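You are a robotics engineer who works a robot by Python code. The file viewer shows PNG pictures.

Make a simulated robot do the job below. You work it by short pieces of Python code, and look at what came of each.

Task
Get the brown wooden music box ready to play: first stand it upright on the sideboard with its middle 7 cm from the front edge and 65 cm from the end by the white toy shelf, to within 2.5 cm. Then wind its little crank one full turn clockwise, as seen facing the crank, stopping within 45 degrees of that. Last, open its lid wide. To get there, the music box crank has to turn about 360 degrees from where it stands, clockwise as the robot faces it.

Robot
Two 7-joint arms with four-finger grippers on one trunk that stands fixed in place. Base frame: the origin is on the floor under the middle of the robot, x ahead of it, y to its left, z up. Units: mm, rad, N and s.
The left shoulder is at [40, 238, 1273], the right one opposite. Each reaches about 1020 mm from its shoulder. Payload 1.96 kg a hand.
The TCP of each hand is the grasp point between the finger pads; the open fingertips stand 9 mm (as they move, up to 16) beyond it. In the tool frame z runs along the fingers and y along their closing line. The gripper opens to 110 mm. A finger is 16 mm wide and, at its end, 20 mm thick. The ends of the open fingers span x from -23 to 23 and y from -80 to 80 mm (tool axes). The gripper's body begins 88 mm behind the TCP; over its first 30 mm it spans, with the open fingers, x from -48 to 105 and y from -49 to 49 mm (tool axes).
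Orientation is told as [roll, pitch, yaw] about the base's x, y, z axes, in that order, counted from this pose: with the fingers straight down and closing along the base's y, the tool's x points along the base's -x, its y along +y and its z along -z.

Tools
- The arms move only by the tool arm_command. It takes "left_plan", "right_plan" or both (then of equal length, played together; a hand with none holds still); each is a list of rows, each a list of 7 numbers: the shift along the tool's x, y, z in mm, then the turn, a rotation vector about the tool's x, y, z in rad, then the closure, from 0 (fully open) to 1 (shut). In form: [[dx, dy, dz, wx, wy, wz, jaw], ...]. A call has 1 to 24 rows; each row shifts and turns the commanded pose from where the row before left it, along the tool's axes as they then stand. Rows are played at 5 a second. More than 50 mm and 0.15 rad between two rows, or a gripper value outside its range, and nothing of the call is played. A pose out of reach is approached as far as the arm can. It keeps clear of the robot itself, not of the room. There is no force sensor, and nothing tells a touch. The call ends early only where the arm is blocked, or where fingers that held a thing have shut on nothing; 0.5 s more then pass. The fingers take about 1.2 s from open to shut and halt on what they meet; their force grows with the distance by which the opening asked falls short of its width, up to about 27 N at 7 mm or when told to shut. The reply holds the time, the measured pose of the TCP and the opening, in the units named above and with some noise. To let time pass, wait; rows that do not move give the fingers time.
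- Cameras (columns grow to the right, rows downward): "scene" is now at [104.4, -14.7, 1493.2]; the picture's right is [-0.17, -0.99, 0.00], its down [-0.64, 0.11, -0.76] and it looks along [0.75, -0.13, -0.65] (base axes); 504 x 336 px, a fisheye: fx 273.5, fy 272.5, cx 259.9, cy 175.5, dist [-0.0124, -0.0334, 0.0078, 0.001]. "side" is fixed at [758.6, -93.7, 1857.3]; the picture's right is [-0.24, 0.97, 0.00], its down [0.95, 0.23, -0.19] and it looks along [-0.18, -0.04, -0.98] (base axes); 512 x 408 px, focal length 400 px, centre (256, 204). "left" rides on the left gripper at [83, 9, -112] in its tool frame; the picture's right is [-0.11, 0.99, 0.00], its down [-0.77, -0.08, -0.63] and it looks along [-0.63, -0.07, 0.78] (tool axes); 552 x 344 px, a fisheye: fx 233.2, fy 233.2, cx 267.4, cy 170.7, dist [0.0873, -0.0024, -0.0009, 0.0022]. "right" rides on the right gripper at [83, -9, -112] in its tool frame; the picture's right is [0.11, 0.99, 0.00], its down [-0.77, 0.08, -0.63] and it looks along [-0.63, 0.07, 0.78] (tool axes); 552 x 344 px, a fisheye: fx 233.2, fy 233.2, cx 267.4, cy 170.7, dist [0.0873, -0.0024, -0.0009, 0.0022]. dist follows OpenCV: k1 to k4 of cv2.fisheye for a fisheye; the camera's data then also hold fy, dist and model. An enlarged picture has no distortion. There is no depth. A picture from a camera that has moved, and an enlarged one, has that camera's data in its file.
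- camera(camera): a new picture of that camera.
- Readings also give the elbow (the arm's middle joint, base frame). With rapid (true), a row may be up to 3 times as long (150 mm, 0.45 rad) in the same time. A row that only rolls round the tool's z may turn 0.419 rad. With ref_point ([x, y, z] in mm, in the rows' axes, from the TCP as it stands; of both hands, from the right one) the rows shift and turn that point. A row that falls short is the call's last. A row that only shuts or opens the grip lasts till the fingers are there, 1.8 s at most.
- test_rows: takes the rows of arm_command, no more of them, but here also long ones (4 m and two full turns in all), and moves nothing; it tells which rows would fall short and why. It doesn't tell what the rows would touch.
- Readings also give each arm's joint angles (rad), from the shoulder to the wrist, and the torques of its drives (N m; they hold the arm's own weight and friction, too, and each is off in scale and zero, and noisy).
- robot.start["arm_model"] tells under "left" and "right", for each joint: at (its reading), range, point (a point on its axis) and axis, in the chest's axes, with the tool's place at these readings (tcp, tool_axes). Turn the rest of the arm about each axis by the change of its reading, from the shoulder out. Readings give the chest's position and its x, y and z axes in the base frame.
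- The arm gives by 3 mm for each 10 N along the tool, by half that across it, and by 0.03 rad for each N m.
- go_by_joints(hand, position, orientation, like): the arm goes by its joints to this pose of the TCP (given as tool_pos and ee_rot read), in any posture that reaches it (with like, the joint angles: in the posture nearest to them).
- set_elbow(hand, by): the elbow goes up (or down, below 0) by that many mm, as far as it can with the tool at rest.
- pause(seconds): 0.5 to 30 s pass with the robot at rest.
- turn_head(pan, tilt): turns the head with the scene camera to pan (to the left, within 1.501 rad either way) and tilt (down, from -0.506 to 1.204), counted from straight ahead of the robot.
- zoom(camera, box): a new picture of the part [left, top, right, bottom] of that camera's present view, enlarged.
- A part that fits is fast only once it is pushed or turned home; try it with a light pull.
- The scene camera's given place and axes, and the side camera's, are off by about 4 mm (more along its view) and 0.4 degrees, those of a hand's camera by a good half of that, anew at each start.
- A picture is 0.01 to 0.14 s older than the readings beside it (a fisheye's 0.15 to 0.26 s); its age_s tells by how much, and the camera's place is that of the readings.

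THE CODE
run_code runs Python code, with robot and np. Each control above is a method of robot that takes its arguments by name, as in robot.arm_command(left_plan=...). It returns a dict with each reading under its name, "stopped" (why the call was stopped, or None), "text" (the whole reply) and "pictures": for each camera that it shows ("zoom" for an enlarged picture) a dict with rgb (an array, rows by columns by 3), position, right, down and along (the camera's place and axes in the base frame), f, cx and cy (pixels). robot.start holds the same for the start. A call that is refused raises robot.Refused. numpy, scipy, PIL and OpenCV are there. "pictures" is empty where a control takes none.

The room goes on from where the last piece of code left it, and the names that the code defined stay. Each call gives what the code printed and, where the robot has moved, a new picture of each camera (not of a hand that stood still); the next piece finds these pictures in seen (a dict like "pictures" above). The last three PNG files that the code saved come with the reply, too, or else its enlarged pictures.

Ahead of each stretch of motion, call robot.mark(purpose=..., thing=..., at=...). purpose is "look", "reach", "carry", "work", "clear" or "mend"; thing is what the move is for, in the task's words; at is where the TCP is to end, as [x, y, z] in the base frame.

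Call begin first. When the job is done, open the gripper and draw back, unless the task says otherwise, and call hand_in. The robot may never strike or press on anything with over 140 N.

Request:
begin()

```text
The code runs in /workdir/runs/start0.
time_s: 0.0
left_tool_pos: [500.9, 167.0, 1178.0]
left_ee_rot: [-0.001, 0.001, -0.104]
left_width: 110.0
left_joint angles: [1.953, 0.677, -1.707, 2.009, -1.854, 1.871, -2.536]
left_joint torques: [25.79, -4.04, 10.13, -4.34, -0.09, 0.12, 0.09]
left_elbow: [380.6, 488.0, 1405.9]
right_tool_pos: [450.2, -275.5, 1181.0]
right_ee_rot: [0.002, -0.001, -0.111]
right_width: 109.9
right_joint angles: [1.784, 0.967, -1.431, 2.173, -2.058, 2.189, -2.56]
right_joint torques: [26.36, -2.78, 6.93, -2.5, -0.06, 0.11, 0.02]
right_elbow: [312.5, -583.6, 1336.9]
chest position: [0.7, -0.1, 1273.5]
chest axes: [[1.0, 0.0, 0.0], [0.0, 1.0, 0.0], [0.0, 0.0, 1.0]]
head pan, tilt: [-0.173, 0.705]
at 0 s; pictures: scene, right, left, side
```

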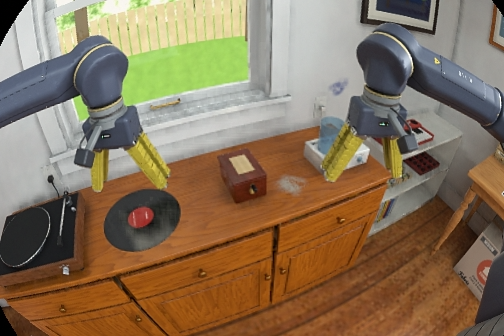

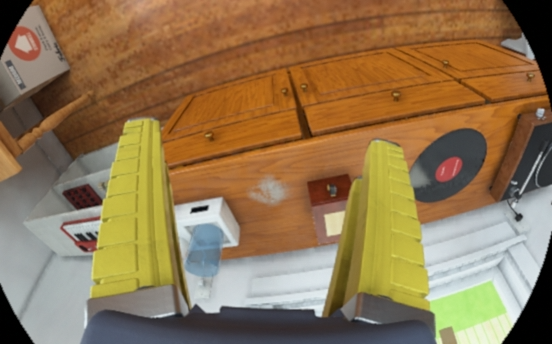

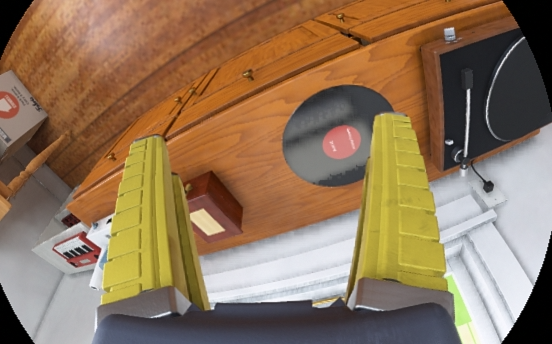

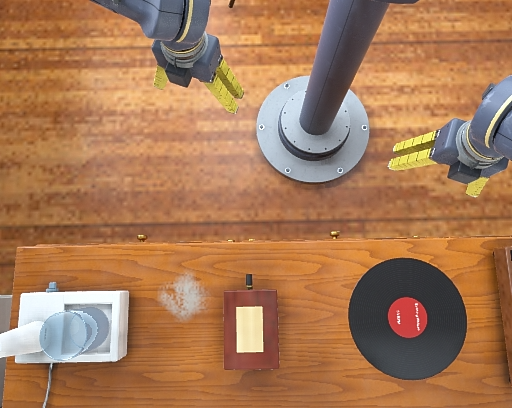

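```python
from PIL import Image
print(robot.start.keys())
for k,v in robot.start['pictures'].items():
    print(k,{a:b for a,b in v.items() if a!='rgb'})
z1=robot.zoom(camera='scene',box=[205,135,289,215])
z2=robot.zoom(camera='side',box=[195,265,305,380])
for i,z in enumerate([z1,z2]):
    p=z['pictures']['zoom']; print({a:b for a,b in p.items() if a!='rgb'},p['rgb'].shape)
print(robot.start['arm_model'])
```

```text
dict_keys(['stopped', 'text', 'time_s', 'left_tool_pos', 'left_ee_rot', 'left_width', 'left_joint angles', 'left_joint torques', 'left_elbow', 'right_tool_pos', 'right_ee_rot', 'right_width', 'right_joint angles', 'right_joint torques', 'right_elbow', 'chest position', 'chest axes', 'head pan, tilt', 'pictures', 'arm_model'])
scene {'position': array([ 104.4,  -14.7, 1493.2]), 'right': array([-0.1713, -0.9852,  0.    ]), 'down': array([-0.6381,  0.1109, -0.7619]), 'along': array([ 0.7507, -0.1305, -0.6476]), 'f': 273.5, 'cx': 259.9, 'cy': 175.5, 'fy': 272.5, 'dist': array([-0.0124, -0.0334,  0.0078,  0.001 ]), 'model': 'fisheye', 'age_s': 0.195}
right {'position': array([ 366.6, -275.6, 1293.2]), 'right': array([0.0029, 1.    , 0.0011]), 'down': array([ 0.7777, -0.0029,  0.6286]), 'along': array([ 0.6286, -0.0009, -0.7777]), 'f': 233.2, 'cx': 267.4, 'cy': 170.7, 'fy': 233.2, 'dist': array([ 0.0873, -0.0024, -0.0009,  0.0022]), 'model': 'fisheye', 'age_s': 0.181}
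left {'position': array([ 420.2,  184.5, 1289.8]), 'right': array([ 2.103e-01,  9.776e-01, -3.000e-04]), 'down': array([ 0.76  , -0.1633,  0.6291]), 'along': array([ 0.615 , -0.1325, -0.7773]), 'f': 233.2, 'cx': 267.4, 'cy': 170.7, 'fy': 233.2, 'dist': array([ 0.0873, -0.0024, -0.0009,  0.0022]), 'model': 'fisheye', 'age_s': 0.202}
side {'position': array([ 758.6,  -93.7, 1857.3]), 'right': array([-0.2351,  0.972 ,  0.    ]), 'down': array([ 0.9545,  0.2308, -0.189 ]), 'along': array([-0.1837, -0.0444, -0.982 ]), 'f': 400.3, 'cx': 256.0, 'cy': 204.0, 'age_s': 0.084}
{'position': array([ 104.4,  -14.7, 1493.2]), 'right': array([-0.1713, -0.9852,  0.    ]), 'down': array([-0.6381,  0.1109, -0.7619]), 'along': array([ 0.7507, -0.1305, -0.6476]), 'f': 1611.1, 'cx': 330.2, 'cy': 255.0, 'age_s': 0.195} (504, 504, 3)
{'position': array([ 758.6,  -93.7, 1857.3]), 'right': array([-0.2351,  0.972 ,  0.    ]), 'down': array([ 0.9545,  0.2308, -0.189 ]), 'along': array([-0.1837, -0.0444, -0.982 ]), 'f': 1420.2, 'cx': 277.3, 'cy': -216.4, 'age_s': 0.084} (408, 512, 3)
{'left': {'at': [1.95233, 0.67684, -1.70746, 2.00818, -1.85389, 1.87012, -2.53614], 'range': [[-1.15192, 2.96706], [-0.40143, 2.56563], [-2.56563, 2.56563], [0.03491, 2.51327], [-2.86234, 2.86234], [-2.86234, 2.86234], [-3.00197, 3.00197]], 'point': [[40.0, 161.1, 0.0], [40.0, 238.3, 0.0], [136.1, 321.5, 38.5], [380.9, 489.9, 131.9], [440.1, 391.8, 138.9], [501.1, 166.5, 132.3], [501.1, 166.4, 77.3]], 'axis': [[0.0, -1.0, 0.0], [-0.3723, 0.0, 0.9281], [-0.7235, -0.6263, -0.2902], [0.2896, 0.1062, -0.9512], [-0.2612, 0.9649, 0.0282], [0.565, 0.6567, 0.4996], [0.0001, 0.0008, 1.0]], 'slides': [False, False, False, False, False, False, False], 'tcp': [501.1, 166.3, -95.5], 'tool_axes': [[-0.9945, 0.105, 0.0], [0.105, 0.9945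, -0.0008], [-0.0001, -0.0008, -1.0]]}, 'right': {'at': [1.7832, 0.96621, -1.43169, 2.17259, -2.05827, 2.18882, -2.56022], 'range': [[-1.15192, 2.96706], [-0.40143, 2.56563], [-2.56563, 2.56563], [0.03491, 2.51327], [-2.86234, 2.86234], [-2.86234, 2.86234], [-3.00197, 3.00197]], 'point': [[40.0, -161.1, 0.0], [40.0, -238.3, 0.0], [113.8, -347.5, 15.9], [311.3, -583.8, 63.2], [375.7, -493.5, 92.6], [450.0, -276.3, 135.9], [449.9, -276.2, 80.9]], 'axis': [[0.0, -1.0, 0.0], [0.2108, 0.0, -0.9775], [0.5557, -0.8227, 0.1198], [-0.3203, -0.0788, 0.944], [0.3179, 0.9298, 0.1855], [-0.3938, 0.7721, -0.4988], [-0.0007, 0.0015, -1.0]], 'slides': [False, False, False, False, False, False, False], 'tcp': [449.8, -275.9, -91.9], 'tool_axes': [[-0.994, 0.1094, 0.0008], [0.1094, 0.994, 0.0014], [-0.0007, 0.0015, -1.0]]}}
at 0 s; pictures: 002_zoom.png, 003_zoom.png
```

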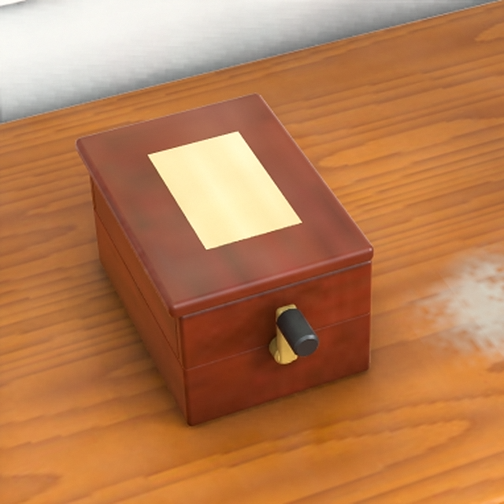

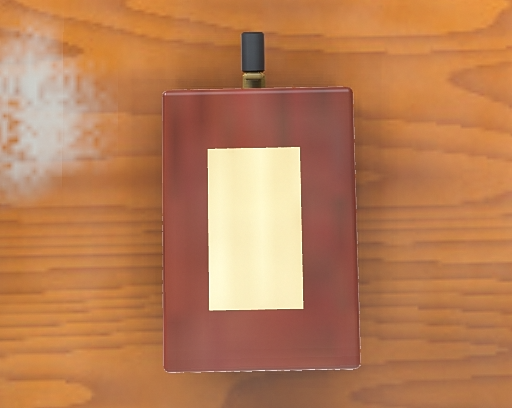

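```python
import cv2
from scipy.spatial.transform import Rotation as Rot
def ray(p,u,v):
    if p.get('model')=='fisheye':
        K=np.array([[p['f'],0,p['cx']],[0,p['fy'],p['cy']],[0,0,1]])
        x,y=cv2.fisheye.undistortPoints(np.array([[[u,v]]],float),K,np.array(p['dist']))[0,0]
    else:
        x,y=(u-p['cx'])/p['f'],(v-p['cy'])/p['f']
    d=x*np.array(p['right'])+y*np.array(p['down'])+np.array(p['along'])
    return np.array(p['position']),d/np.linalg.norm(d)
def proj(p,X):
    X=np.atleast_2d(X).astype(float)-p['position']
    c=np.stack([X@p['right'],X@p['down'],X@p['along']],1)
    if p.get('model')=='fisheye':
        K=np.array([[p['f'],0,p['cx']],[0,p['fy'],p['cy']],[0,0,1]])
        return cv2.fisheye.distortPoints((c[:,:2]/c[:,2:])[None],K,np.array(p['dist']))[0]
    return c[:,:2]/c[:,2:]*p['f']+[p['cx'],p['cy']]
def tri(*rs):
    A=np.zeros((3,3));b=np.zeros(3)
    for o,d in rs:
        M=np.eye(3)-np.outer(d,d);A+=M;b+=M@o
    X=np.linalg.solve(A,b)
    return X,[round(float(np.linalg.norm(np.cross(X-o,d))),1) for o,d in rs]
def onz(p,u,v,z):
    o,d=ray(p,u,v);return o+d*(z-o[2])/d[2]
np.set_printoptions(precision=3,suppress=True)
S1=z1['pictures']['zoom'];T1=z2['pictures']['zoom']
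for a,b in [((148,155),(303,309)),((238,131),(209,310)),((302,223),(207.5,149)),((206,249),(300,147)),((307,345),(252.5,33))]:
    print(tri(ray(S1,*a),ray(T1,*b)))
def Z(c,box): return robot.zoom(camera=c,box=box)['pictures']['zoom']
R1=Z('right',[290,165,380,255]);L1=Z('left',[170,160,260,250]);S2=Z('scene',[290,110,420,240])
```

```text
(array([909.465, -40.355, 896.333]), [0.2, 0.2])
(array([924.234, -98.606, 896.787]), [0.2, 0.2])
(array([ 827.086, -123.922,  896.757]), [0.3, 0.3])
(array([811.458, -65.507, 898.258]), [0.1, 0.1])
(array([ 747.048, -113.6  ,  875.028]), [0.3, 0.3])
at 0 s; pictures: 004_zoom.png, 005_zoom.png, 006_zoom.png
```

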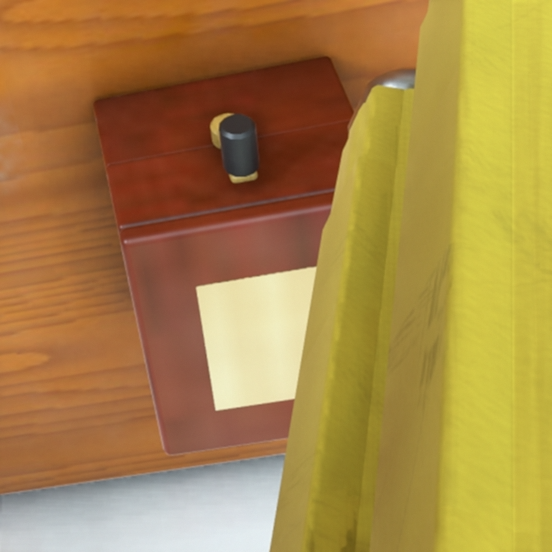

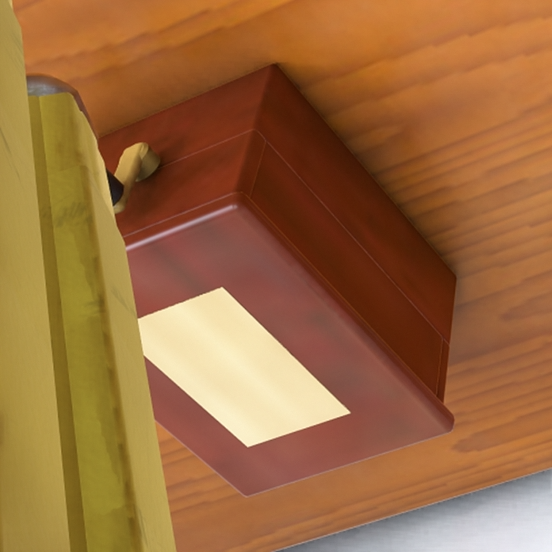

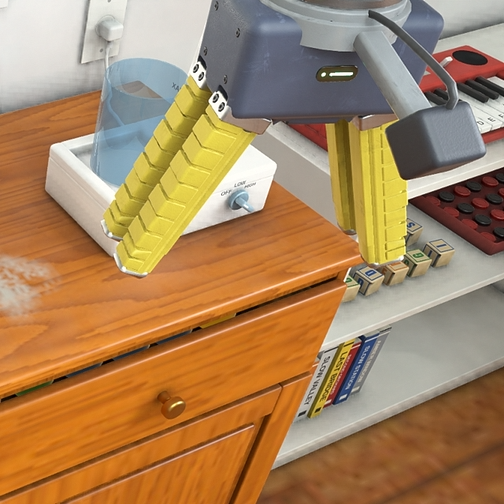

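```python
print('bottom front-left',tri(ray(S1,190,426),ray(R1,329,56),ray(L1,275,63)))
print('bottom front-right',tri(ray(S1,369,369),ray(R1,95,102)))
print('lid front right',tri(ray(S1,373,250),ray(R1,123,243),ray(T1,163,90)))
print('lid back right',tri(ray(S1,259,94),ray(R1,166,455),ray(T1,164,372),ray(L1,247,497)))
print('lid front left',tri(ray(S1,170,308),ray(T1,352,88),ray(L1,238,202)))
print('lid back left',tri(ray(S1,77,139),ray(T1,360,369),ray(L1,454,429)))
print('bottom back left',tri(ray(S1,99,257),ray(L1,457,278)))
print('plaque',tri(ray(S1,302,223),ray(T1,207.5,149),ray(R1,196,286)))
print('plaque',tri(ray(S1,238,131),ray(T1,209,310),ray(R1,215,410),ray(L1,248,447)))
print('plaque',tri(ray(S1,206,249),ray(T1,300,147),ray(L1,222,287)))
print('knob',tri(ray(S1,307,345),ray(T1,252.5,33),ray(R1,237,126)))
T2=Z('side',[0,220,100,300]);T3=Z('side',[412,210,512,290]);R2=Z('right',[140,130,210,200])
```

```text
bottom front-left (array([775.552, -47.381, 797.329]), [3.4, 2.7, 1.1])
bottom front-right (array([ 812.43 , -161.406,  789.632]), [3.3, 3.3])
lid front right (array([ 798.355, -162.083,  899.444]), [4.2, 5.1, 1.2])
lid back right (array([ 968.637, -118.249,  898.761]), [5.3, 4.7, 1.8, 2.9])
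lid front left (array([766.718, -40.826, 899.207]), [2.0, 0.3, 2.1])
lid back left (array([936.234,   2.762, 897.758]), [2.8, 0.7, 2.7])
bottom back left (array([936.62 ,  -3.332, 799.024]), [2.1, 2.1])
plaque (array([ 827.795, -124.821,  900.433]), [3.6, 1.2, 4.5])
plaque (array([925.052, -99.497, 901.487]), [4.5, 1.8, 4.3, 2.3])
plaque (array([811.402, -65.629, 901.583]), [2.5, 0.2, 2.6])
knob (array([ 748.248, -114.505,  877.378]), [2.8, 1.4, 3.9])
at 0 s; pictures: 007_zoom.png, 008_zoom.png, 009_zoom.png
```

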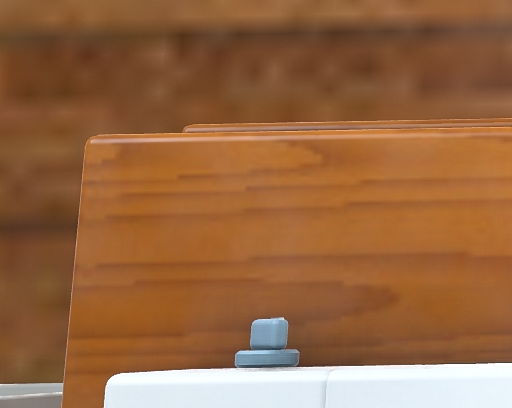

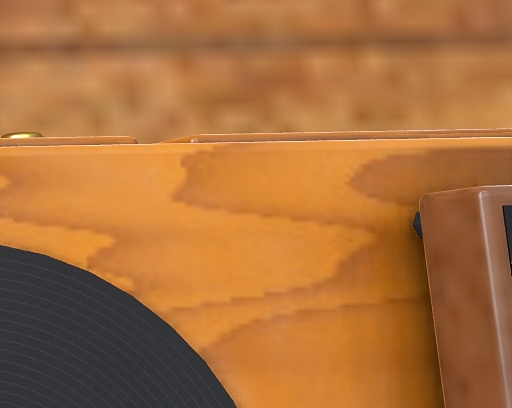

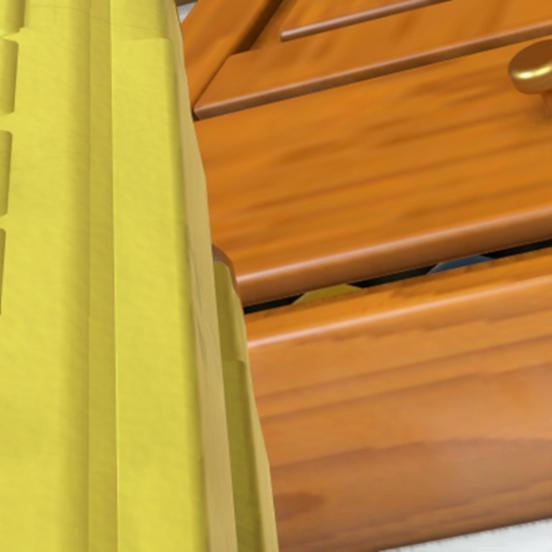

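```python
for zt in (794,797,800):
    c=onz(T2,85,136,zt); e1=onz(T2,511,127,zt); e2=onz(T3,0,146,zt); e3=onz(T3,511,138,zt); s=onz(T2,62,407,zt)
    print(zt,c,e1,e2,e3,s, onz(S2,360,252,zt))
    u=(e3-c);u/=np.linalg.norm(u);print(u,np.arctan2(-u[0],u[1]), (s-c)/np.linalg.norm(s-c))
print(tri(ray(T2,85,136),ray(S2,361,254)))
T4=Z('side',[370,280,445,355]);S4=Z('scene',[115,192,167,244]);L4=Z('left',[312,112,372,172]);R4=Z('right',[420,140,480,200])
```

```text
794 [ 820.78  -731.325  794.   ] [ 764.267 -517.552  794.   ] [553.553 282.707 794.   ] [486.692 541.341 794.   ] [ 953.157 -695.373  794.   ] [ 821.167 -713.755  794.   ]
[-0.254  0.967  0.   ] 0.25671797736116025 [0.965 0.262 0.   ]
797 [ 820.604 -729.526  797.   ] [ 764.251 -516.356  797.   ] [554.131 281.645 797.   ] [487.459 539.549 797.   ] [ 952.608 -693.676  797.   ] [ 818.091 -710.756  797.   ]
[-0.254  0.967  0.   ] 0.25671797736116025 [0.965 0.262 0.   ]
800 [ 820.429 -727.727  800.   ] [ 764.235 -515.16   800.   ] [554.71  280.583 800.   ] [488.226 537.757 800.   ] [ 952.059 -691.978  800.   ] [ 815.016 -707.756  800.   ]
[-0.254  0.967  0.   ] 0.2567179773611603 [0.965 0.262 0.   ]
(array([ 823.226, -726.483,  789.295]), [7.0, 7.0])
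at 0 s; pictures: 011_zoom.png, 012_zoom.png, 013_zoom.png
```

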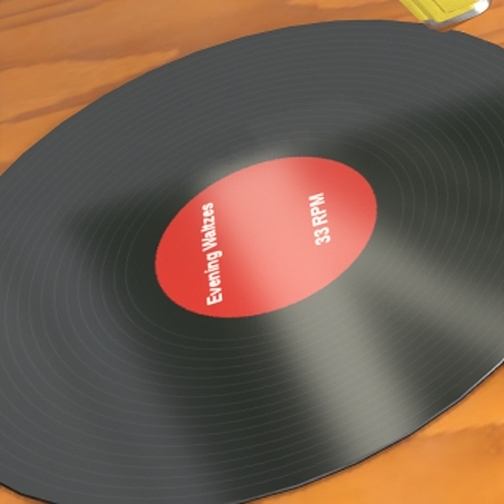

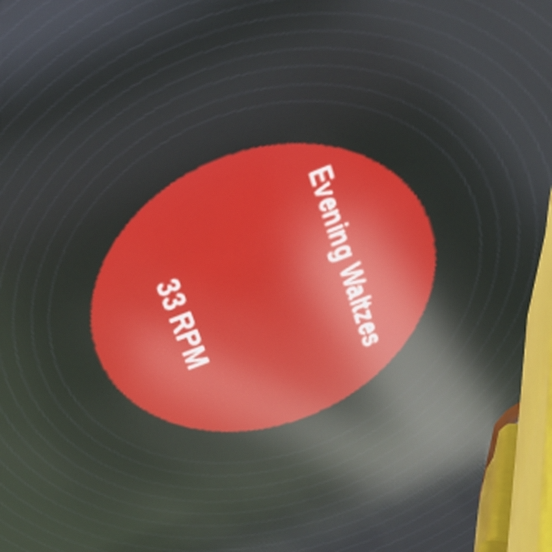

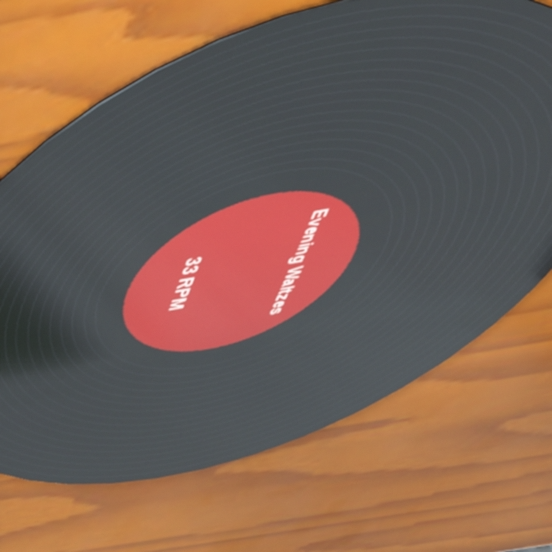

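```python
T5=Z('side',[380,115,465,183]);T6=Z('side',[207,250,292,318]);S6=Z('scene',[232,170,272,210])
```

```text
at 0 s; pictures: 014_zoom.png, 015_zoom.png, 016_zoom.png
```

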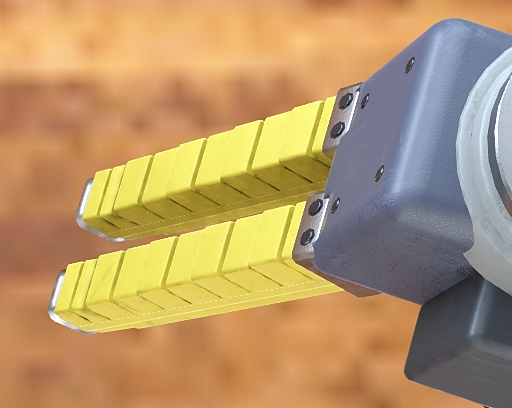

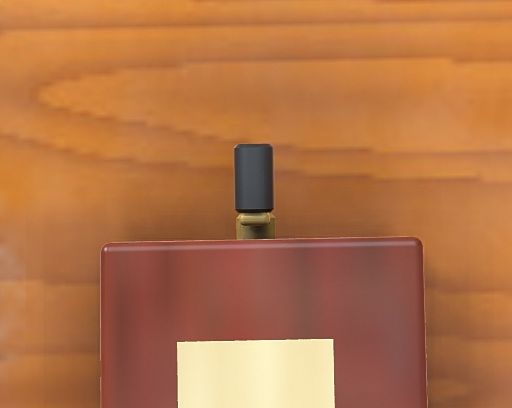

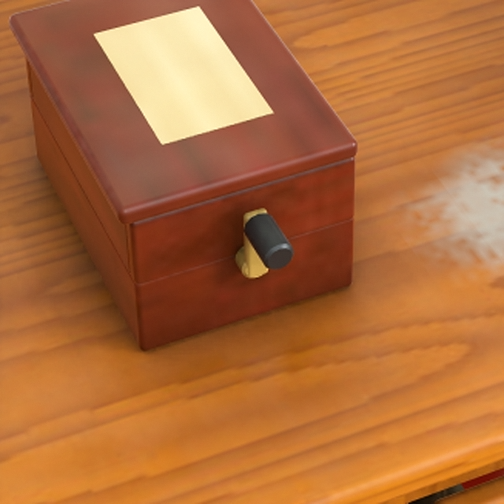

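```python
S7=Z('scene',[115,125,185,195]);T7=Z('side',[185,50,270,118]);S8=Z('scene',[65,130,135,200])
```

```text
at 0 s; pictures: 017_zoom.png, 018_zoom.png, 019_zoom.png
```

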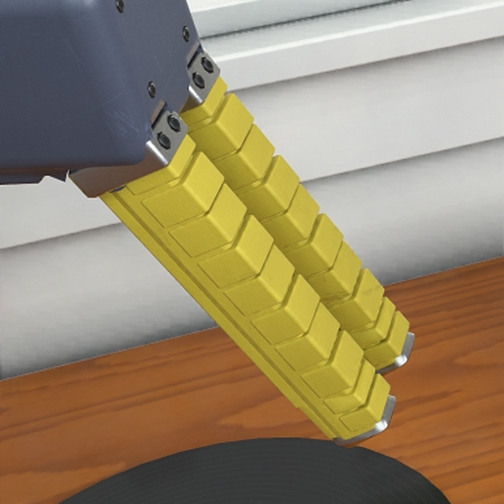

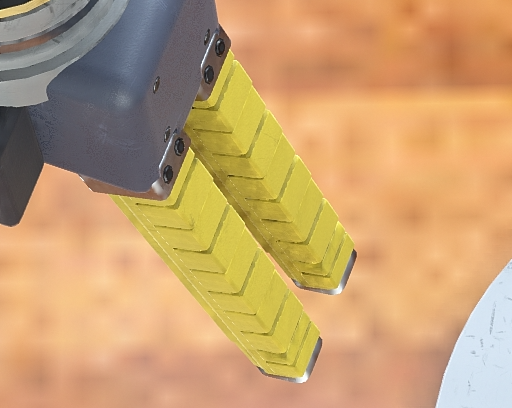

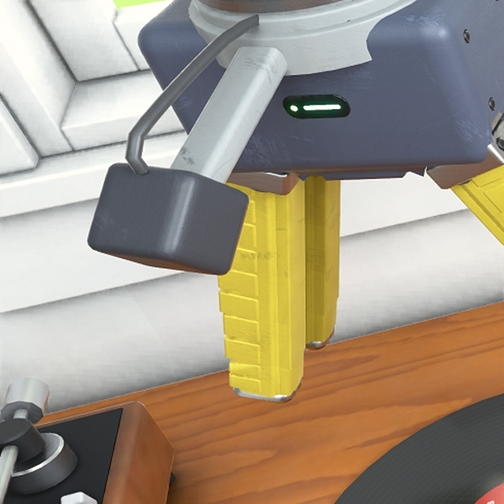

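```python
from scipy.optimize import least_squares
ZT=797.
C0=np.array([820.6,-729.5,0]); th=0.2567
N=np.array([np.cos(th),np.sin(th),0]);U=np.array([-np.sin(th),np.cos(th),0]);EZ=np.array([0,0,1.])
def W(n,u,z): return C0+n*N+u*U+z*EZ
def SB(X): X=np.asarray(X)-C0; return np.array([X@N,X@U,X[2]])
def Rof(rpy): return Rot.from_euler('xyz',rpy).as_matrix()@np.diag([-1.,1,-1])
def rpyof(R): return Rot.from_matrix(R@np.diag([-1.,1,-1])).as_euler('xyz')
for nm,pt in dict(FR=(101,242),FL=(423,237)).items(): print(nm,SB(onz(T6,*pt,896)))
for nm,pt in dict(BR=(164,372),BL=(360,369)).items(): print(nm,SB(onz(T1,*pt,896)))
for nm,pt in dict(k0=(234,144),k1=(272,144),k2=(236,212),k3=(273,212),arm=(255,224)).items(): print(nm,SB(onz(T6,*pt,876)))
def onn(p,u,v,n):
    o,d=ray(p,u,v);t=(n-SB(o)[0])/(d@N);return o+t*d
def onu(p,u,v,uu):
    o,d=ray(p,u,v);t=(uu-SB(o)[1])/(d@U);return o+t*d
for nm,pt in dict(bl=(141,351),br=(351,286),tl=(131,225),tr=(355,157),lidbl=(121,222),lidtl=(119,212),lidtr=(357,145),seaml=(137,286),seamr=(353,220),hub=(248,259)).items(): print(nm,SB(onn(S6,*pt,122.5)))
print('knob',SB(onn(S6,280,257,85.5)))
for nm,pt in dict(bl=(329,56),br=(95,102),tr=(119,227),lidtr=(123,244),hub=(226,130)).items(): print('R',nm,SB(onn(R1,*pt,122.5)))
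print('knob',SB(onn(R1,237,127,85.5)))
st=robot.start
def TL(X,h): return Rof(st[h+'_ee_rot']).T@(X-np.array(st[h+'_tool_pos']))
for a,b in [((395,397),(62,271)),((386,428),(48,316)),((414,334),(90,179)),((405,362),(76,224))]:
    X,e=tri(ray(S7,*a),ray(T5,*b));print(TL(X,'left'),e)
```

```text
FR [121.411 554.402 896.   ]
FL [121.94  680.448 896.   ]
BR [297.537 554.566 896.   ]
BL [298.156 679.723 896.   ]
k0 [ 84.29  606.501 876.   ]
k1 [ 84.586 621.794 876.   ]
k2 [111.127 606.909 876.   ]
k3 [111.414 621.721 876.   ]
arm [115.979 614.439 876.   ]
bl [122.5   675.406 800.409]
br [122.5   557.666 798.263]
tl [122.5   675.23  886.851]
tr [122.5   556.988 887.354]
lidbl [122.5   680.032 890.619]
lidtl [122.5   680.586 897.223]
lidtr [122.5   556.032 894.803]
seaml [122.5   674.723 846.069]
seamr [122.5   557.335 845.186]
hub [122.5   615.681 840.892]
knob [ 85.5   614.228 873.748]
R bl [122.5   668.193 808.933]
R br [122.5   551.606 809.44 ]
R tr [122.5   551.042 894.97 ]
R lidtr [122.5   551.295 905.34 ]
R hub [122.5   609.785 846.357]
knob [ 85.5   610.09  882.822]
[ -1.248 -75.941  12.973] [0.6, 0.6]
[ -8.193 -69.585  32.243] [2.7, 2.7]
[ 12.208 -88.027 -23.114] [3.3, 3.3]
[  5.386 -82.51   -6.747] [1.4, 1.4]
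at 0 s; pictures: none, as the robot has not moved
```

```python
AM=robot.start['arm_model'];CH=np.array(robot.start['chest position'])
def fk(h,q,allp=False):
    m=AM[h];R=np.eye(3);t=np.zeros(3);pts=[];axs=[]
    for i in range(7):
        a=np.array(m['axis'][i]);a=a/np.linalg.norm(a);p=np.array(m['point'][i])
        pts.append(R@p+t+CH);axs.append(R@a)
        Ri=Rot.from_rotvec(a*(q[i]-m['at'][i])).as_matrix()
        t=R@(p-Ri@p)+t;R=R@Ri
    P=R@np.array(m['tcp'])+t+CH;Rt=R@np.array(m['tool_axes']).T
    return (P,Rt,np.array(pts),np.array(axs)) if allp else (P,Rt)
def ik(h,P,R,q0,w=0.5):
    lo,hi=np.array(AM[h]['range']).T
    q0=np.clip(q0,lo+.01,hi-.01)
    def f(q):
        p,r=fk(h,q);return np.r_[p-P,300*Rot.from_matrix(r@R.T).as_rotvec(),w*(q-q0)]
    s=least_squares(f,q0,bounds=(lo,hi));return s.x,np.linalg.norm(s.fun[:6])
def sqR(h,p,t,mode):
    p,t=np.radians([p,t]);inw=U if h=='right' else -U
    d0=np.cos(p)*N-np.sin(p)*EZ;up=np.sin(p)*N+np.cos(p)*EZ
    z=np.cos(t)*d0+np.sin(t)*inw
    x={'out':-inw*np.cos(t)+np.sin(t)*d0,'in':inw*np.cos(t)-np.sin(t)*d0,'up':up,'down':-up}[mode]
    return np.stack([x,np.cross(z,x),z],1)
cmd={h:(np.array(st[h+'_tool_pos'],float),Rof(st[h+'_ee_rot'])) for h in('left','right')}
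def rows_from(P0,R0,poses):
    out=[]
    for P,R,j in poses:
        out.append([*map(float,R0.T@(P-P0)),*map(float,Rot.from_matrix(R0.T@R).as_rotvec()),float(j)]);P0,R0=P,R
    return out
rng=np.random.default_rng(0)
for h,P,p,t in(('right',W(200,528,850),35,22),('left',W(200,700,850),40,30)):
    for mode in('out','up','down','in'):
        R=sqR(h,p,t,mode)
        r=robot.test_rows(**{h+'_plan':rows_from(*cmd[h],[(P,R,0)])})
        print(h,mode,round(Rot.from_matrix(cmd[h][1].T@R).magnitude(),2),r['text'])
```

```text
right out 2.27 every row is in reach
right up 2.64 every row is in reach
right down 1.15 right hand would fall short: row 1 (row 1: joint 7 at its end (1 is at the shoulder); short by 70.0 mm and 0.14 rad; another posture of the arm reaches the last pose)
right in 1.39 every row is in reach
left out 1.71 left hand would fall short: row 1 (row 1: joint 5 at its end (1 is at the shoulder); short by 67.0 mm and 0.227 rad; another posture of the arm reaches the last pose)
left up 3.04 left hand would fall short: row 1 (row 1: joint 3, 7 at its end (1 is at the shoulder); short by 246.0 mm and 1.501 rad; another posture of the arm reaches the last pose)
left down 0.99 left hand would fall short: row 1 (row 1: joint 5 at its end (1 is at the shoulder); short by 36.0 mm and 0.07 rad; another posture of the arm reaches the last pose)
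left in 1.88 left hand would fall short: row 1 (row 1: joint 5 at its end (1 is at the shoulder); short by 27.0 mm and 0.105 rad; another posture of the arm reaches the last pose)
at 0 s; pictures: scene, side
```

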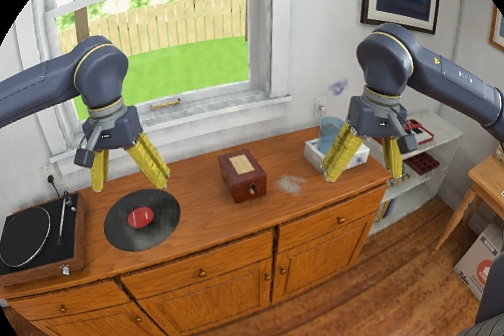

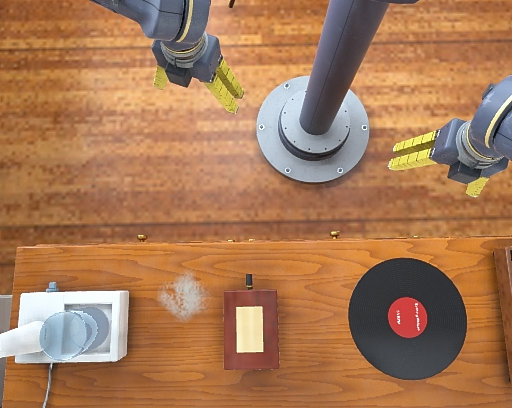

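```python
def swivel(h,q):
    P,R,pts,ax=fk(h,q,True);s,e,w=pts[1],pts[3],pts[5]
    a=(w-s)/np.linalg.norm(w-s);up=EZ-a*(a@EZ);up/=np.linalg.norm(up);out=np.cross(up,a)*(1 if h=='left' else -1)
    return np.arctan2((e-s)@up,(e-s)@out)
def iks(h,P,R,sw,n=14):
    lo,hi=np.array(AM[h]['range']).T;lo=lo.copy();hi=hi.copy();lo[4:]=-3.3;hi[4:]=3.3
    sols=[]
    for k in range(n):
        q0=np.array(AM[h]['at']);q0[4:]=rng.uniform(-2.5,2.5,3)
        def f(q):
            p,r=fk(h,q);return np.r_[p-P,300*Rot.from_matrix(r@R.T).as_rotvec(),100*(swivel(h,q)-sw)]
        s=least_squares(f,q0,bounds=(lo,hi),max_nfev=40)
        if s.cost<1 and not any(np.abs(s.x-o).max()<.1 for o in sols): sols.append(s.x)
    return sorted(sols,key=lambda q:-q[5])
print([swivel(h,AM[h]['at']) for h in AM])
for h,P,p,t in(('right',W(200,528,850),35,22),('left',W(200,700,850),40,30),('right',W(65,564,850),35,22),('left',W(65,736,850),40,30)):
    for sw in(.3,-.2,-.7):
        print(h,SB(P),sw,*iks(h,P,sqR(h,p,t,'out'),sw,6))
```

```text
[np.float64(0.15026630799225044), np.float64(-0.10818688294861302)]
right [200. 528. 850.] 0.3 [ 1.249  0.38  -1.859  0.729 -0.295  0.355  0.298] [ 1.249  0.38  -1.859  0.73   3.026 -0.354 -2.665]
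right [200. 528. 850.] -0.2 [ 1.082  0.383 -1.321  0.729 -1.207  0.496  0.705] [ 1.082  0.383 -1.321  0.73   2.186 -0.496 -2.184]
right [200. 528. 850.] -0.7 [ 0.939  0.307 -0.796  0.729 -1.803  0.723  0.731] [ 0.938  0.307 -0.797  0.73   1.712 -0.722 -2.036]
left [200. 700. 850.] 0.3 [ 1.312  0.195 -1.979  1.091 -3.019  0.562 -2.876] [ 1.312  0.195 -1.979  1.091  0.409 -0.563  0.552]
left [200. 700. 850.] -0.2 [ 1.084  0.232 -1.484  1.091 -2.979  0.665  2.829] [ 1.084  0.232 -1.484  1.091  0.504 -0.665  0.03 ]
left [200. 700. 850.] -0.7 [ 0.866  0.158 -0.994  1.091  3.251  0.775  2.326] [ 0.866  0.158 -0.994  1.091 -3.032  0.775  2.326] [ 0.866  0.158 -0.994  1.091  0.512 -0.775 -0.412]
right [ 65. 564. 850.] 0.3 [ 1.262  0.689 -1.899  1.459 -3.184  0.154 -3.049] [ 1.262  0.689 -1.899  1.459 -3.184  0.154  3.234] [ 1.261  0.689 -1.899  1.459  0.035 -0.154  0.169]
right [ 65. 564. 850.] -0.2 [ 0.884  0.69  -1.248  1.459 -2.22   0.426  1.767] [ 0.884  0.69  -1.249  1.459  1.137 -0.426 -1.159]
right [ 65. 564. 850.] -0.7 [ 0.594  0.522 -0.674  1.459  1.231 -0.801 -1.437]
left [ 65. 736. 850.] 0.3 [ 1.333  0.335 -2.052  1.639  0.337 -1.031  0.907]
left [ 65. 736. 850.] -0.2 [ 0.999  0.408 -1.543  1.639  0.377 -1.069  0.402]
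left [ 65. 736. 850.] -0.7 [ 0.672  0.319 -1.039  1.639  0.397 -1.115 -0.085]
at 0 s; pictures: none, as the robot has not moved
```

```python
for mode in('out','down'):
  for p,t in((50,25),(55,25),(60,25),(65,25),(70,30)):
    R=sqR('left',p,t,mode)
    r=robot.test_rows(left_plan=rows_from(*cmd['left'],[(W(195,725,880),R,0),(W(200,700,850),R,0),(W(65,736,850),R,0),(W(60,745,950),R,0),(W(60,660,930),R,0)]))
    print('left',mode,p,t,r['text'])
    if mode=='out':
        for P in(W(200,700,850),W(65,736,850)): print('    ',*iks('left',P,R,0.0,8)[:1])
def frontR(roll,pitch=0,yaw=0):
    # fingers along N; roll: where the camera is, clockwise from top as the robot sees it
    z=N;x=np.cos(roll)*EZ-np.sin(roll)*U
    return Rot.from_rotvec(EZ*yaw).as_matrix()@Rot.from_rotvec(U*pitch).as_matrix()@np.stack([x,np.cross(z,x),z],1)
for P in(W(-40,665,875),W(-40,665,811),W(0,735,892),W(0,565,1020)):
    for sw in (.2,-.3,-.8):
        print(SB(P),sw,*iks('right',P,frontR(np.pi/2),sw,8))
```

```text
left out 50 25 left hand would fall short: row 3, 4 (row 3: joint 5 at its end (1 is at the shoulder); short by 52.0 mm and 0.0 rad; another posture of the arm reaches the last pose)
     [ 1.225  0.19  -1.672  1.029  0.892 -0.731  0.016]
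     [ 1.192  0.371 -1.732  1.611  3.226  1.102 -3.219]
left out 55 25 every row is in reach
     [ 1.241  0.178 -1.663  0.981  1.088 -0.739 -0.119]
     [ 1.209  0.373 -1.717  1.587 -2.909  1.064  3.016]
left out 60 25 left hand would fall short: row 1, 2 (row 1: joint 3, 7 at its end (1 is at the shoulder); short by 22.0 mm and 0.07 rad; another posture of the arm reaches the last pose)
     [ 1.255  0.161 -1.655  0.919 -2.25   0.761  2.493]
     [ 1.225  0.372 -1.704  1.557 -2.758  1.033  2.956]
left out 65 25 left hand would fall short: row 1, 2, 3 (row 1: joint 3, 7 at its end (1 is at the shoulder); short by 104.0 mm and 0.314 rad; another posture of the arm reaches the last pose)
     [ 1.267  0.136 -1.647  0.84  -2.075  0.801  2.34 ]
     [ 1.239  0.37  -1.691  1.519 -2.603  1.01   2.885]
left out 70 30 left hand would fall short: row 1, 2, 3 (row 1: joint 7 at its end (1 is at the shoulder); short by 145.0 mm and 0.436 rad; another posture of the arm reaches the last pose)
     [ 1.265  0.136 -1.636  0.762 -1.795  0.775  2.119]
     [ 1.233  0.397 -1.674  1.485 -2.407  0.877  2.809]
left down 50 25 left hand would fall short: row 3, 4 (row 3: joint 5 at its end (1 is at the shoulder); short by 56.0 mm and 0.0 rad; another posture of the arm reaches the last pose)
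left down 55 25 every row is in reach
left down 60 25 every row is in reach
left down 65 25 every row is in reach
left down 70 30 every row is in reach
[-40. 665. 875.] 0.2 [ 1.027  0.553 -2.01   1.827  1.816  1.612 -3.109] [ 1.027  0.554 -2.01   1.827 -0.365 -1.612  0.993]
[-40. 665. 875.] -0.3 [ 0.618  0.604 -1.421  1.827  1.839  1.177 -3.238] [ 0.618  0.604 -1.42   1.827 -0.659 -1.177  0.548]
[-40. 665. 875.] -0.8 [ 0.253  0.46  -0.87   1.827  1.948  0.738  2.852] [ 0.253  0.46  -0.87   1.827 -0.812 -0.737  0.092]
[-40. 665. 811.] 0.2 [ 0.931  0.501 -2.01   1.647  1.748  1.571 -2.99 ] [ 0.931  0.501 -2.01   1.647  1.748  1.571  3.293] [ 0.931  0.502 -2.009  1.647 -0.466 -1.57   1.079]
[-40. 665. 811.] -0.3 [ 0.564  0.551 -1.438  1.647 -0.821 -1.136  0.697]
[-40. 665. 811.] -0.8 [ 0.232  0.424 -0.895  1.647  1.689  0.685 -3.136] [ 0.232  0.424 -0.895  1.647 -1.1   -0.685  0.358]
[ -0. 735. 892.] 0.2 [ 1.121  0.365 -2.072  1.758 -0.166 -1.721  1.037]
[ -0. 735. 892.] -0.3 [ 0.766  0.447 -1.559  1.758 -0.494 -1.335  0.572]
[ -0. 735. 892.] -0.8 [ 0.414  0.357 -1.047  1.758 -0.708 -0.925  0.125]
[   0.  565. 1020.] 0.2 [ 1.235  0.813 -1.86   2.001  2.123  1.284 -3.084] [ 1.235  0.813 -1.86   2.001  2.123  1.284  3.2  ] [ 1.235  0.813 -1.859  2.001 -0.303 -1.284  0.774]
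[   0.  565. 1020.] -0.3 [ 0.708  0.785 -1.136  2.001  2.302  0.952  2.847] [ 0.708  0.785 -1.135  2.001 -0.335 -0.951  0.21 ]
[   0.  565. 1020.] -0.8 [ 0.357  0.541 -0.575  2.001  2.669  0.71   2.274] [ 0.357  0.541 -0.575  2.001 -0.106 -0.71  -0.501]
at 0 s; pictures: scene, side
```

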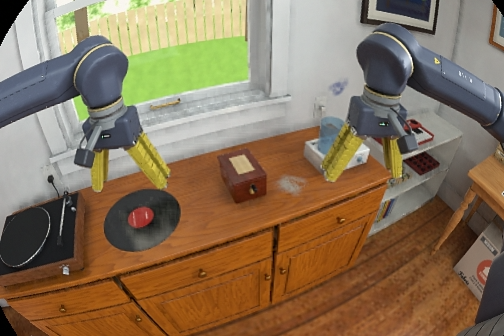

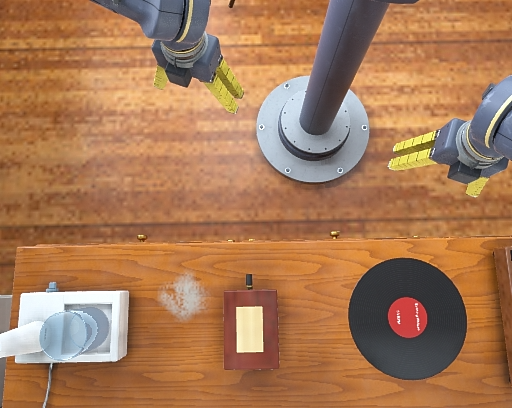

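```python
for mode,roll in(('out',np.pi/2),('in',-np.pi/2),('up',0)):
  for p,t in((10,20),(15,20),(20,22),(30,22),(45,20)):
    R=sqR('right',p,t,mode);F=frontR(roll);r2=roll if roll else -np.pi/2
    poses=[(W(150,500,880),R,0),(W(195,528,850),R,0),(W(60,564,850),R,0),(W(-60,550,870),F,0),(W(-40,665,875),F,0),(W(-40,635,843),F,0),(W(-40,665,811),F,0),(W(-40,697,843),F,0),(W(0,735,892),frontR(r2),0),(W(0,690,1000),frontR(r2+.8),0),(W(0,565,1030),frontR(r2+1.75),0)]
    r=robot.test_rows(right_plan=rows_from(*cmd['right'],poses))
    print(mode,p,t,r['text'])
    if mode=='out':
        for P in(W(195,528,850),W(60,564,850)): print('    ',*iks('right',P,R,-.1,6))
```

```text
out 10 20 right hand would fall short: row 1, 2, 3, 4, 5, 6, 7, 8, 9, 10, 11 (row 1: joint 5 at its end (1 is at the shoulder); short by 256.0 mm and 1.257 rad; another posture of the arm reaches the last pose)
     [ 0.985  0.393 -1.413  0.729  0.412  0.425 -0.96 ] [ 0.985  0.393 -1.412  0.73  -2.514 -0.424  2.396]
     [ 0.798  0.69  -1.351  1.418  1.605  0.289 -2.202] [ 0.798  0.69  -1.351  1.417 -1.392 -0.289  1.085]
out 15 20 right hand would fall short: row 1, 2, 3, 4, 5, 6, 7, 8, 9, 10, 11 (row 1: joint 5 at its end (1 is at the shoulder); short by 238.0 mm and 1.152 rad; another posture of the arm reaches the last pose)
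     [ 1.006  0.415 -1.414  0.781  0.242  0.315 -0.702] [ 1.006  0.415 -1.414  0.782 -2.741 -0.314  2.598]
     [ 0.824  0.703 -1.354  1.451 -0.997 -0.207  0.703]
out 20 22 right hand would fall short: row 1, 2, 3, 4, 5, 6, 7, 8, 9, 10, 11 (row 1: joint 5, 7 at its end (1 is at the shoulder); short by 206.0 mm and 0.995 rad; another posture of the arm reaches the last pose)
     [ 1.032  0.418 -1.413  0.772 -0.173  0.321 -0.259] [ 1.032  0.418 -1.413  0.773 -3.153 -0.321  3.045] [ 1.032  0.418 -1.413  0.773 -3.153 -0.321 -3.239]
     [ 0.852  0.713 -1.351  1.455 -0.407 -0.112  0.119]
out 30 22 right hand would fall short: row 1, 2, 3, 4, 5, 6, 7, 8, 9, 10, 11 (row 1: joint 5, 7 at its end (1 is at the shoulder); short by 93.0 mm and 0.436 rad; another posture of the arm reaches the last pose)
     [ 1.083  0.419 -1.421  0.786 -0.872  0.361  0.493] [ 1.083  0.419 -1.421  0.787  2.451 -0.36  -2.466]
     [ 0.917  0.718 -1.365  1.479 -2.44   0.256  2.085] [ 0.916  0.718 -1.365  1.478  0.83  -0.255 -0.928]
out 45 20 right hand would fall short: row 4, 5, 6, 7, 8, 9, 10, 11 (row 4: joint 5, 7 at its end (1 is at the shoulder); short by 125.0 mm and 0.873 rad; another posture of the arm reaches the last pose)
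     [ 1.163  0.371 -1.439  0.72  -1.409  0.621  0.993] [ 1.163  0.371 -1.44   0.721  2.05  -0.62  -1.83 ]
     [ 1.022  0.692 -1.398  1.468 -2.202  0.587  1.856] [ 1.022  0.692 -1.398  1.468  1.239 -0.587 -0.986]
in 10 20 every row is in reach
in 15 20 every row is in reach
in 20 22 every row is in reach
in 30 22 every row is in reach
in 45 20 right hand would fall short: row 9, 10, 11 (row 9: the arm would meet the robot's body; short by 47.0 mm and 0.0 rad; another posture of the arm reaches the last pose)
up 10 20 every row is in reach
up 15 20 every row is in reach
up 20 22 every row is in reach
up 30 22 every row is in reach
up 45 20 every row is in reach
at 0 s; pictures: scene, side
```

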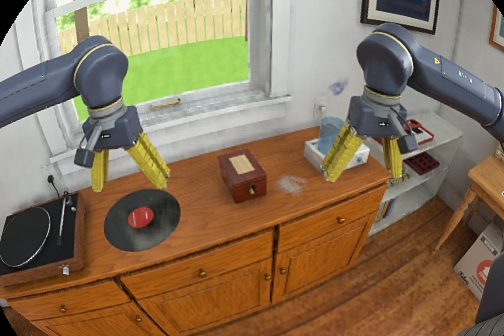

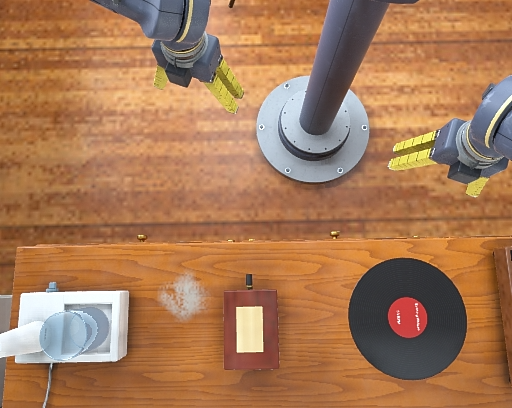

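```python
from scipy.interpolate import CubicSpline,PchipInterpolator
jaw={'left':0.,'right':0.};last=robot.start
def prof(n,a=.25):
    t=np.arange(1,n+1)/n;v=1/(1-a)
    return np.where(t<a,v*t*t/(2*a),np.where(t>1-a,1-v*(1-t)**2/(2*a),v*(t-a/2)))
def slerp(R0,R1,s): return R0@Rot.from_rotvec(Rot.from_matrix(R0.T@R1).as_rotvec()*s).as_matrix()
def bez(pts,s):
    pts=[np.array(p,float) for p in pts]
    while len(pts)>1: pts=[a*(1-s)+b*s for a,b in zip(pts,pts[1:])]
    return pts[0]
def traj(h,pts,R=None,j=None,n=10,a=.25,rs=(0,1),js=(0,1)):
    P0,R0=cmd[h];R=R0 if R is None else R;j0=jaw[h];j=j0 if j is None else j
    g=lambda s,r:float(np.clip((s-r[0])/(r[1]-r[0]),0,1))
    return [(bez([P0]+list(pts),s),slerp(R0,R,g(s,rs)),j0+(j-j0)*g(s,js)) for s in prof(n,a)]
def show(r):
    print('stopped',r['stopped'],'t',r['time_s'])
    for h in('left','right'):
        P=np.array(r[h+'_tool_pos']);R=Rof(r[h+'_ee_rot'])
        print(h,'SB',SB(P).round(1),'err',(SB(P)-SB(cmd[h][0])).round(1),Rot.from_matrix(R@cmd[h][1].T).as_rotvec(),'w',r[h+'_width'],'\n   q',r[h+'_joint angles'],'\n   tq',r[h+'_joint torques'])
def play(test=False,**tr):
    global last
    kw={h+'_plan':rows_from(*cmd[h],p) for h,p in tr.items()}
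    for k,v in kw.items():
        v=np.array(v);print(k,len(v),'max step',np.linalg.norm(v[:,:3],axis=1).max().round(1),np.linalg.norm(v[:,3:6],axis=1).max().round(3))
    t=robot.test_rows(**kw)['text']
    if test or 'every row is in reach' not in t: print(t);return None
    r=robot.arm_command(**kw)
    for h,p in tr.items(): cmd[h]=(p[-1][0],p[-1][1]);jaw[h]=p[-1][2]
    last=r;show(r);return r
RL=sqR('left',60,25,'down');RR=sqR('right',42,20,'up')
def edge(R,h):
    inw=U if h=='right' else -U
    return R@np.array([0,20*np.sign(R[:,1]@inw),14])
PL=W(207,673.5,852)-edge(RL,'left');PR=W(207,554.5,852)-edge(RR,'right')
print(SB(PL),SB(PR))
robot.mark(purpose='reach',thing='brown wooden music box',at=list(map(float,PR)))
r=play(left=traj('left',[PL+40*U+90*EZ-50*N,PL+15*U],RL,1,24,.3,rs=(0,.95),js=(0,.6)),
       right=traj('right',[PR-35*U+110*EZ-170*N,PR-15*U],RR,1,24,.2,rs=(0,1),js=(0,.6)))
```

```text
[204.882 697.543 855.668] [202.307 530.918 856.226]
left_plan 24 max step 38.5 0.044
right_plan 24 max step 34.0 0.139
stopped None t 5.3
left SB [205.6 709.9 856.2] err [ 0.7 -2.7  0.5] [ 0.001 -0.003 -0.004] w 0.2 
   q [1.225, 0.187, -1.557, 0.937, -2.306, 0.813, -2.288] 
   tq [35.45, -1.12, 8.65, 1.32, -0.4, -0.6, 0.17]
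right SB [202.7 514.2 856.5] err [ 0.4 -1.7  0.3] [0.001 0.004 0.004] w 0.0 
   q [0.99, 0.279, -0.744, 0.67, -2.018, 0.881, -0.749] 
   tq [42.1, 2.79, 3.01, 6.54, 0.27, -0.29, 0.03]
at 5 s; pictures: scene, right, left, side
```

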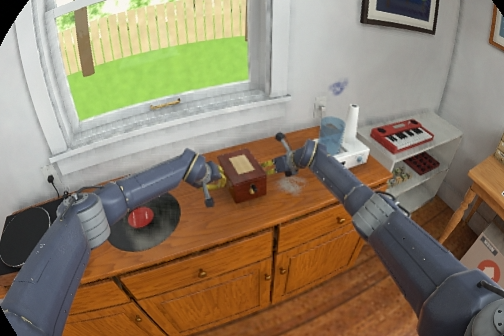

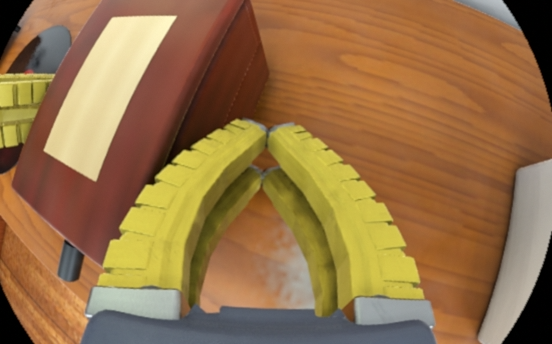

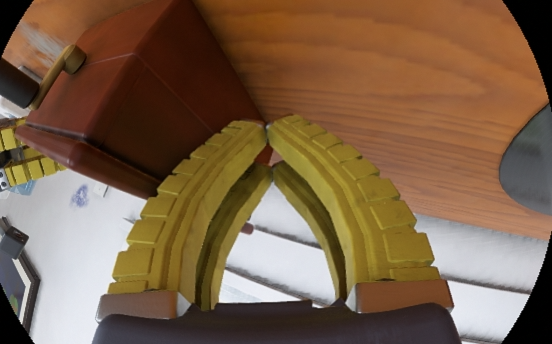

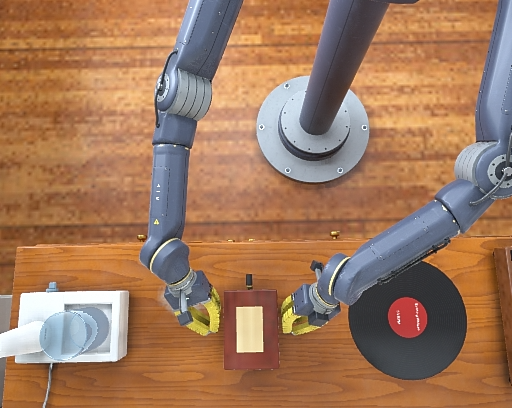

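```python
A_R=seen['right'];A_L=seen['left'];A_r=last
T8=Z('side',[160,255,340,385]);S9=Z('scene',[195,130,305,220]);L9=Z('left',[0,10,150,160])
```

```text
at 5 s; pictures: 059_zoom.png, 060_zoom.png, 061_zoom.png
```

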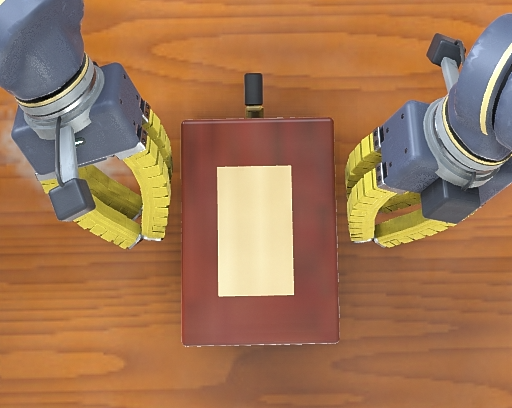

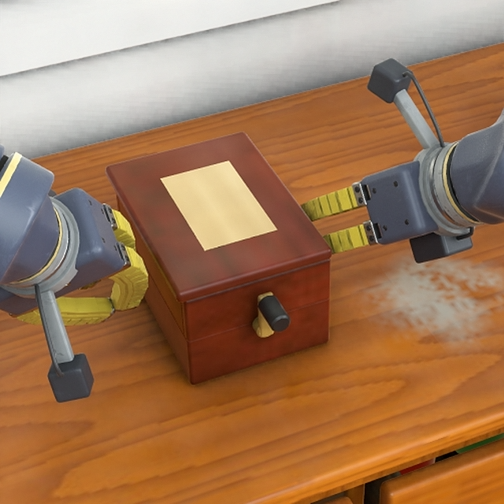

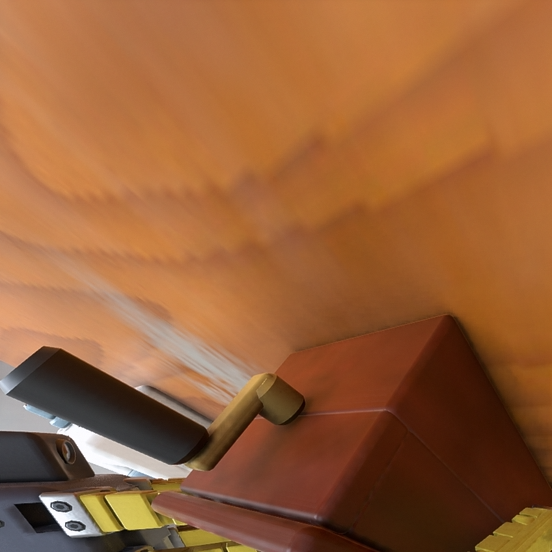

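```python
def ontool(p,r,h,u,v,x=23):
    R=Rof(r[h+'_ee_rot']);P=np.array(r[h+'_tool_pos']);o,d=ray(p,u,v);o=R.T@(o-P);d=R.T@d
    return o+d*(x-o[0])/d[0]
for pt in[(267,128),(243,120),(222,127),(205,139),(172,161),(140,190),(121,218),(103,262),(98,285)]: print(pt,ontool(A_R,A_r,'right',*pt))
print('lid corners from right cam',SB(onz(A_R,13,189,897)),SB(onz(A_R,43,149,897)),SB(onz(A_R,96,181,897)),SB(onz(A_R,176,16,897)),SB(onz(A_R,112,17,897)))
for pt in[(300,147),(207.5,149),(209,310),(303,309)]: print('plaque side',SB(onz(T1,*pt,897)))
print('left cam: bottom FL',SB(onz(L9,451,314,798)),'FR',SB(onz(L9,294,351,798)))
print(tri(ray(L9,451,314),ray(S6,141,351)))
print('seam',SB(onn(L9,390,411,121.7)),'hub',SB(onn(L9,289,408,121.7)))
print('TCP in side',proj(T8,np.array(A_r['right_tool_pos'])+Rof(A_r['right_ee_rot'])@[23,0,9]),proj(T8,np.array(A_r['left_tool_pos'])+Rof(A_r['left_ee_rot'])@[-23,0,9]))
R10=Z('right',[215,100,320,205]);S10=Z('scene',[360,150,420,210])
```

```text
(267, 128) [23.    -3.893 -1.297]
(243, 120) [ 23.    -17.242   5.516]
(222, 127) [ 23.    -27.354  -4.318]
(205, 139) [ 23.    -33.499 -17.181]
(172, 161) [ 23.    -43.639 -36.004]
(140, 190) [ 23.    -50.251 -54.418]
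(121, 218) [ 23.    -51.666 -67.942]
(103, 262) [ 23.    -50.423 -84.287]
(98, 285) [ 23.    -48.866 -91.235]
lid corners from right cam [118.783 687.69  897.   ] [158.507 660.104 897.   ] [157.755 592.739 897.   ] [267.133 592.702 897.   ] [267.849 658.245 897.   ]
plaque side [159.784 644.491 897.   ]
plaque side [159.881 583.784 897.   ]
plaque side [260.306 583.727 897.   ]
plaque side [260.866 644.147 897.   ]
left cam: bottom FL [125.752 668.268 798.   ] FR [124.683 548.895 798.   ]
(array([767.465, -45.574, 803.011]), [1.8, 1.8])
seam [121.7   679.194 852.939] hub [121.7   611.023 847.729]
TCP in side [[139.811 246.182]] [[365.816 246.885]]
at 5 s; pictures: 062_zoom.png, 063_zoom.png
```

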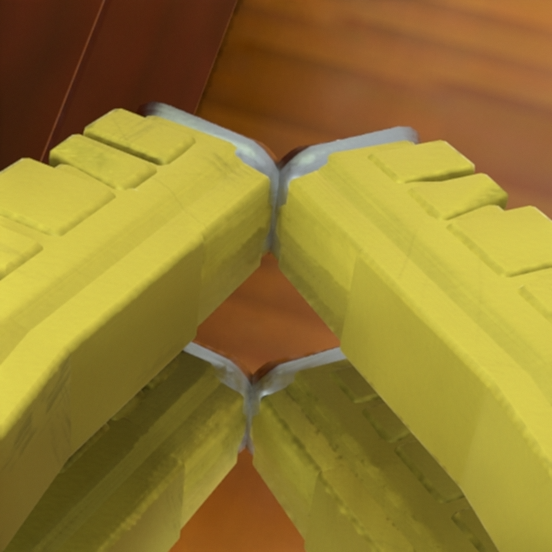

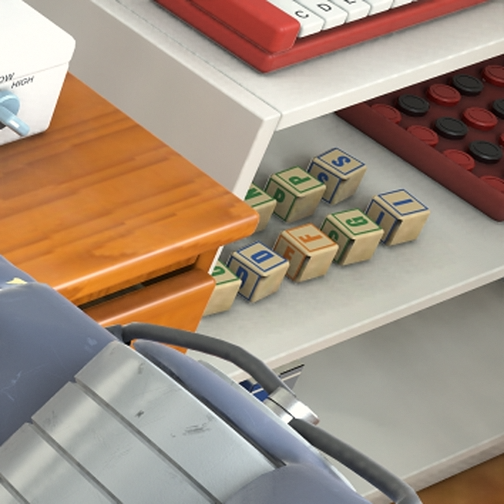

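```python
R11=Z('right',[20,100,140,220]);R12=Z('right',[90,0,290,110]);L11=Z('left',[100,0,280,240])
```

```text
at 5 s; pictures: 064_zoom.png, 065_zoom.png, 066_zoom.png
```

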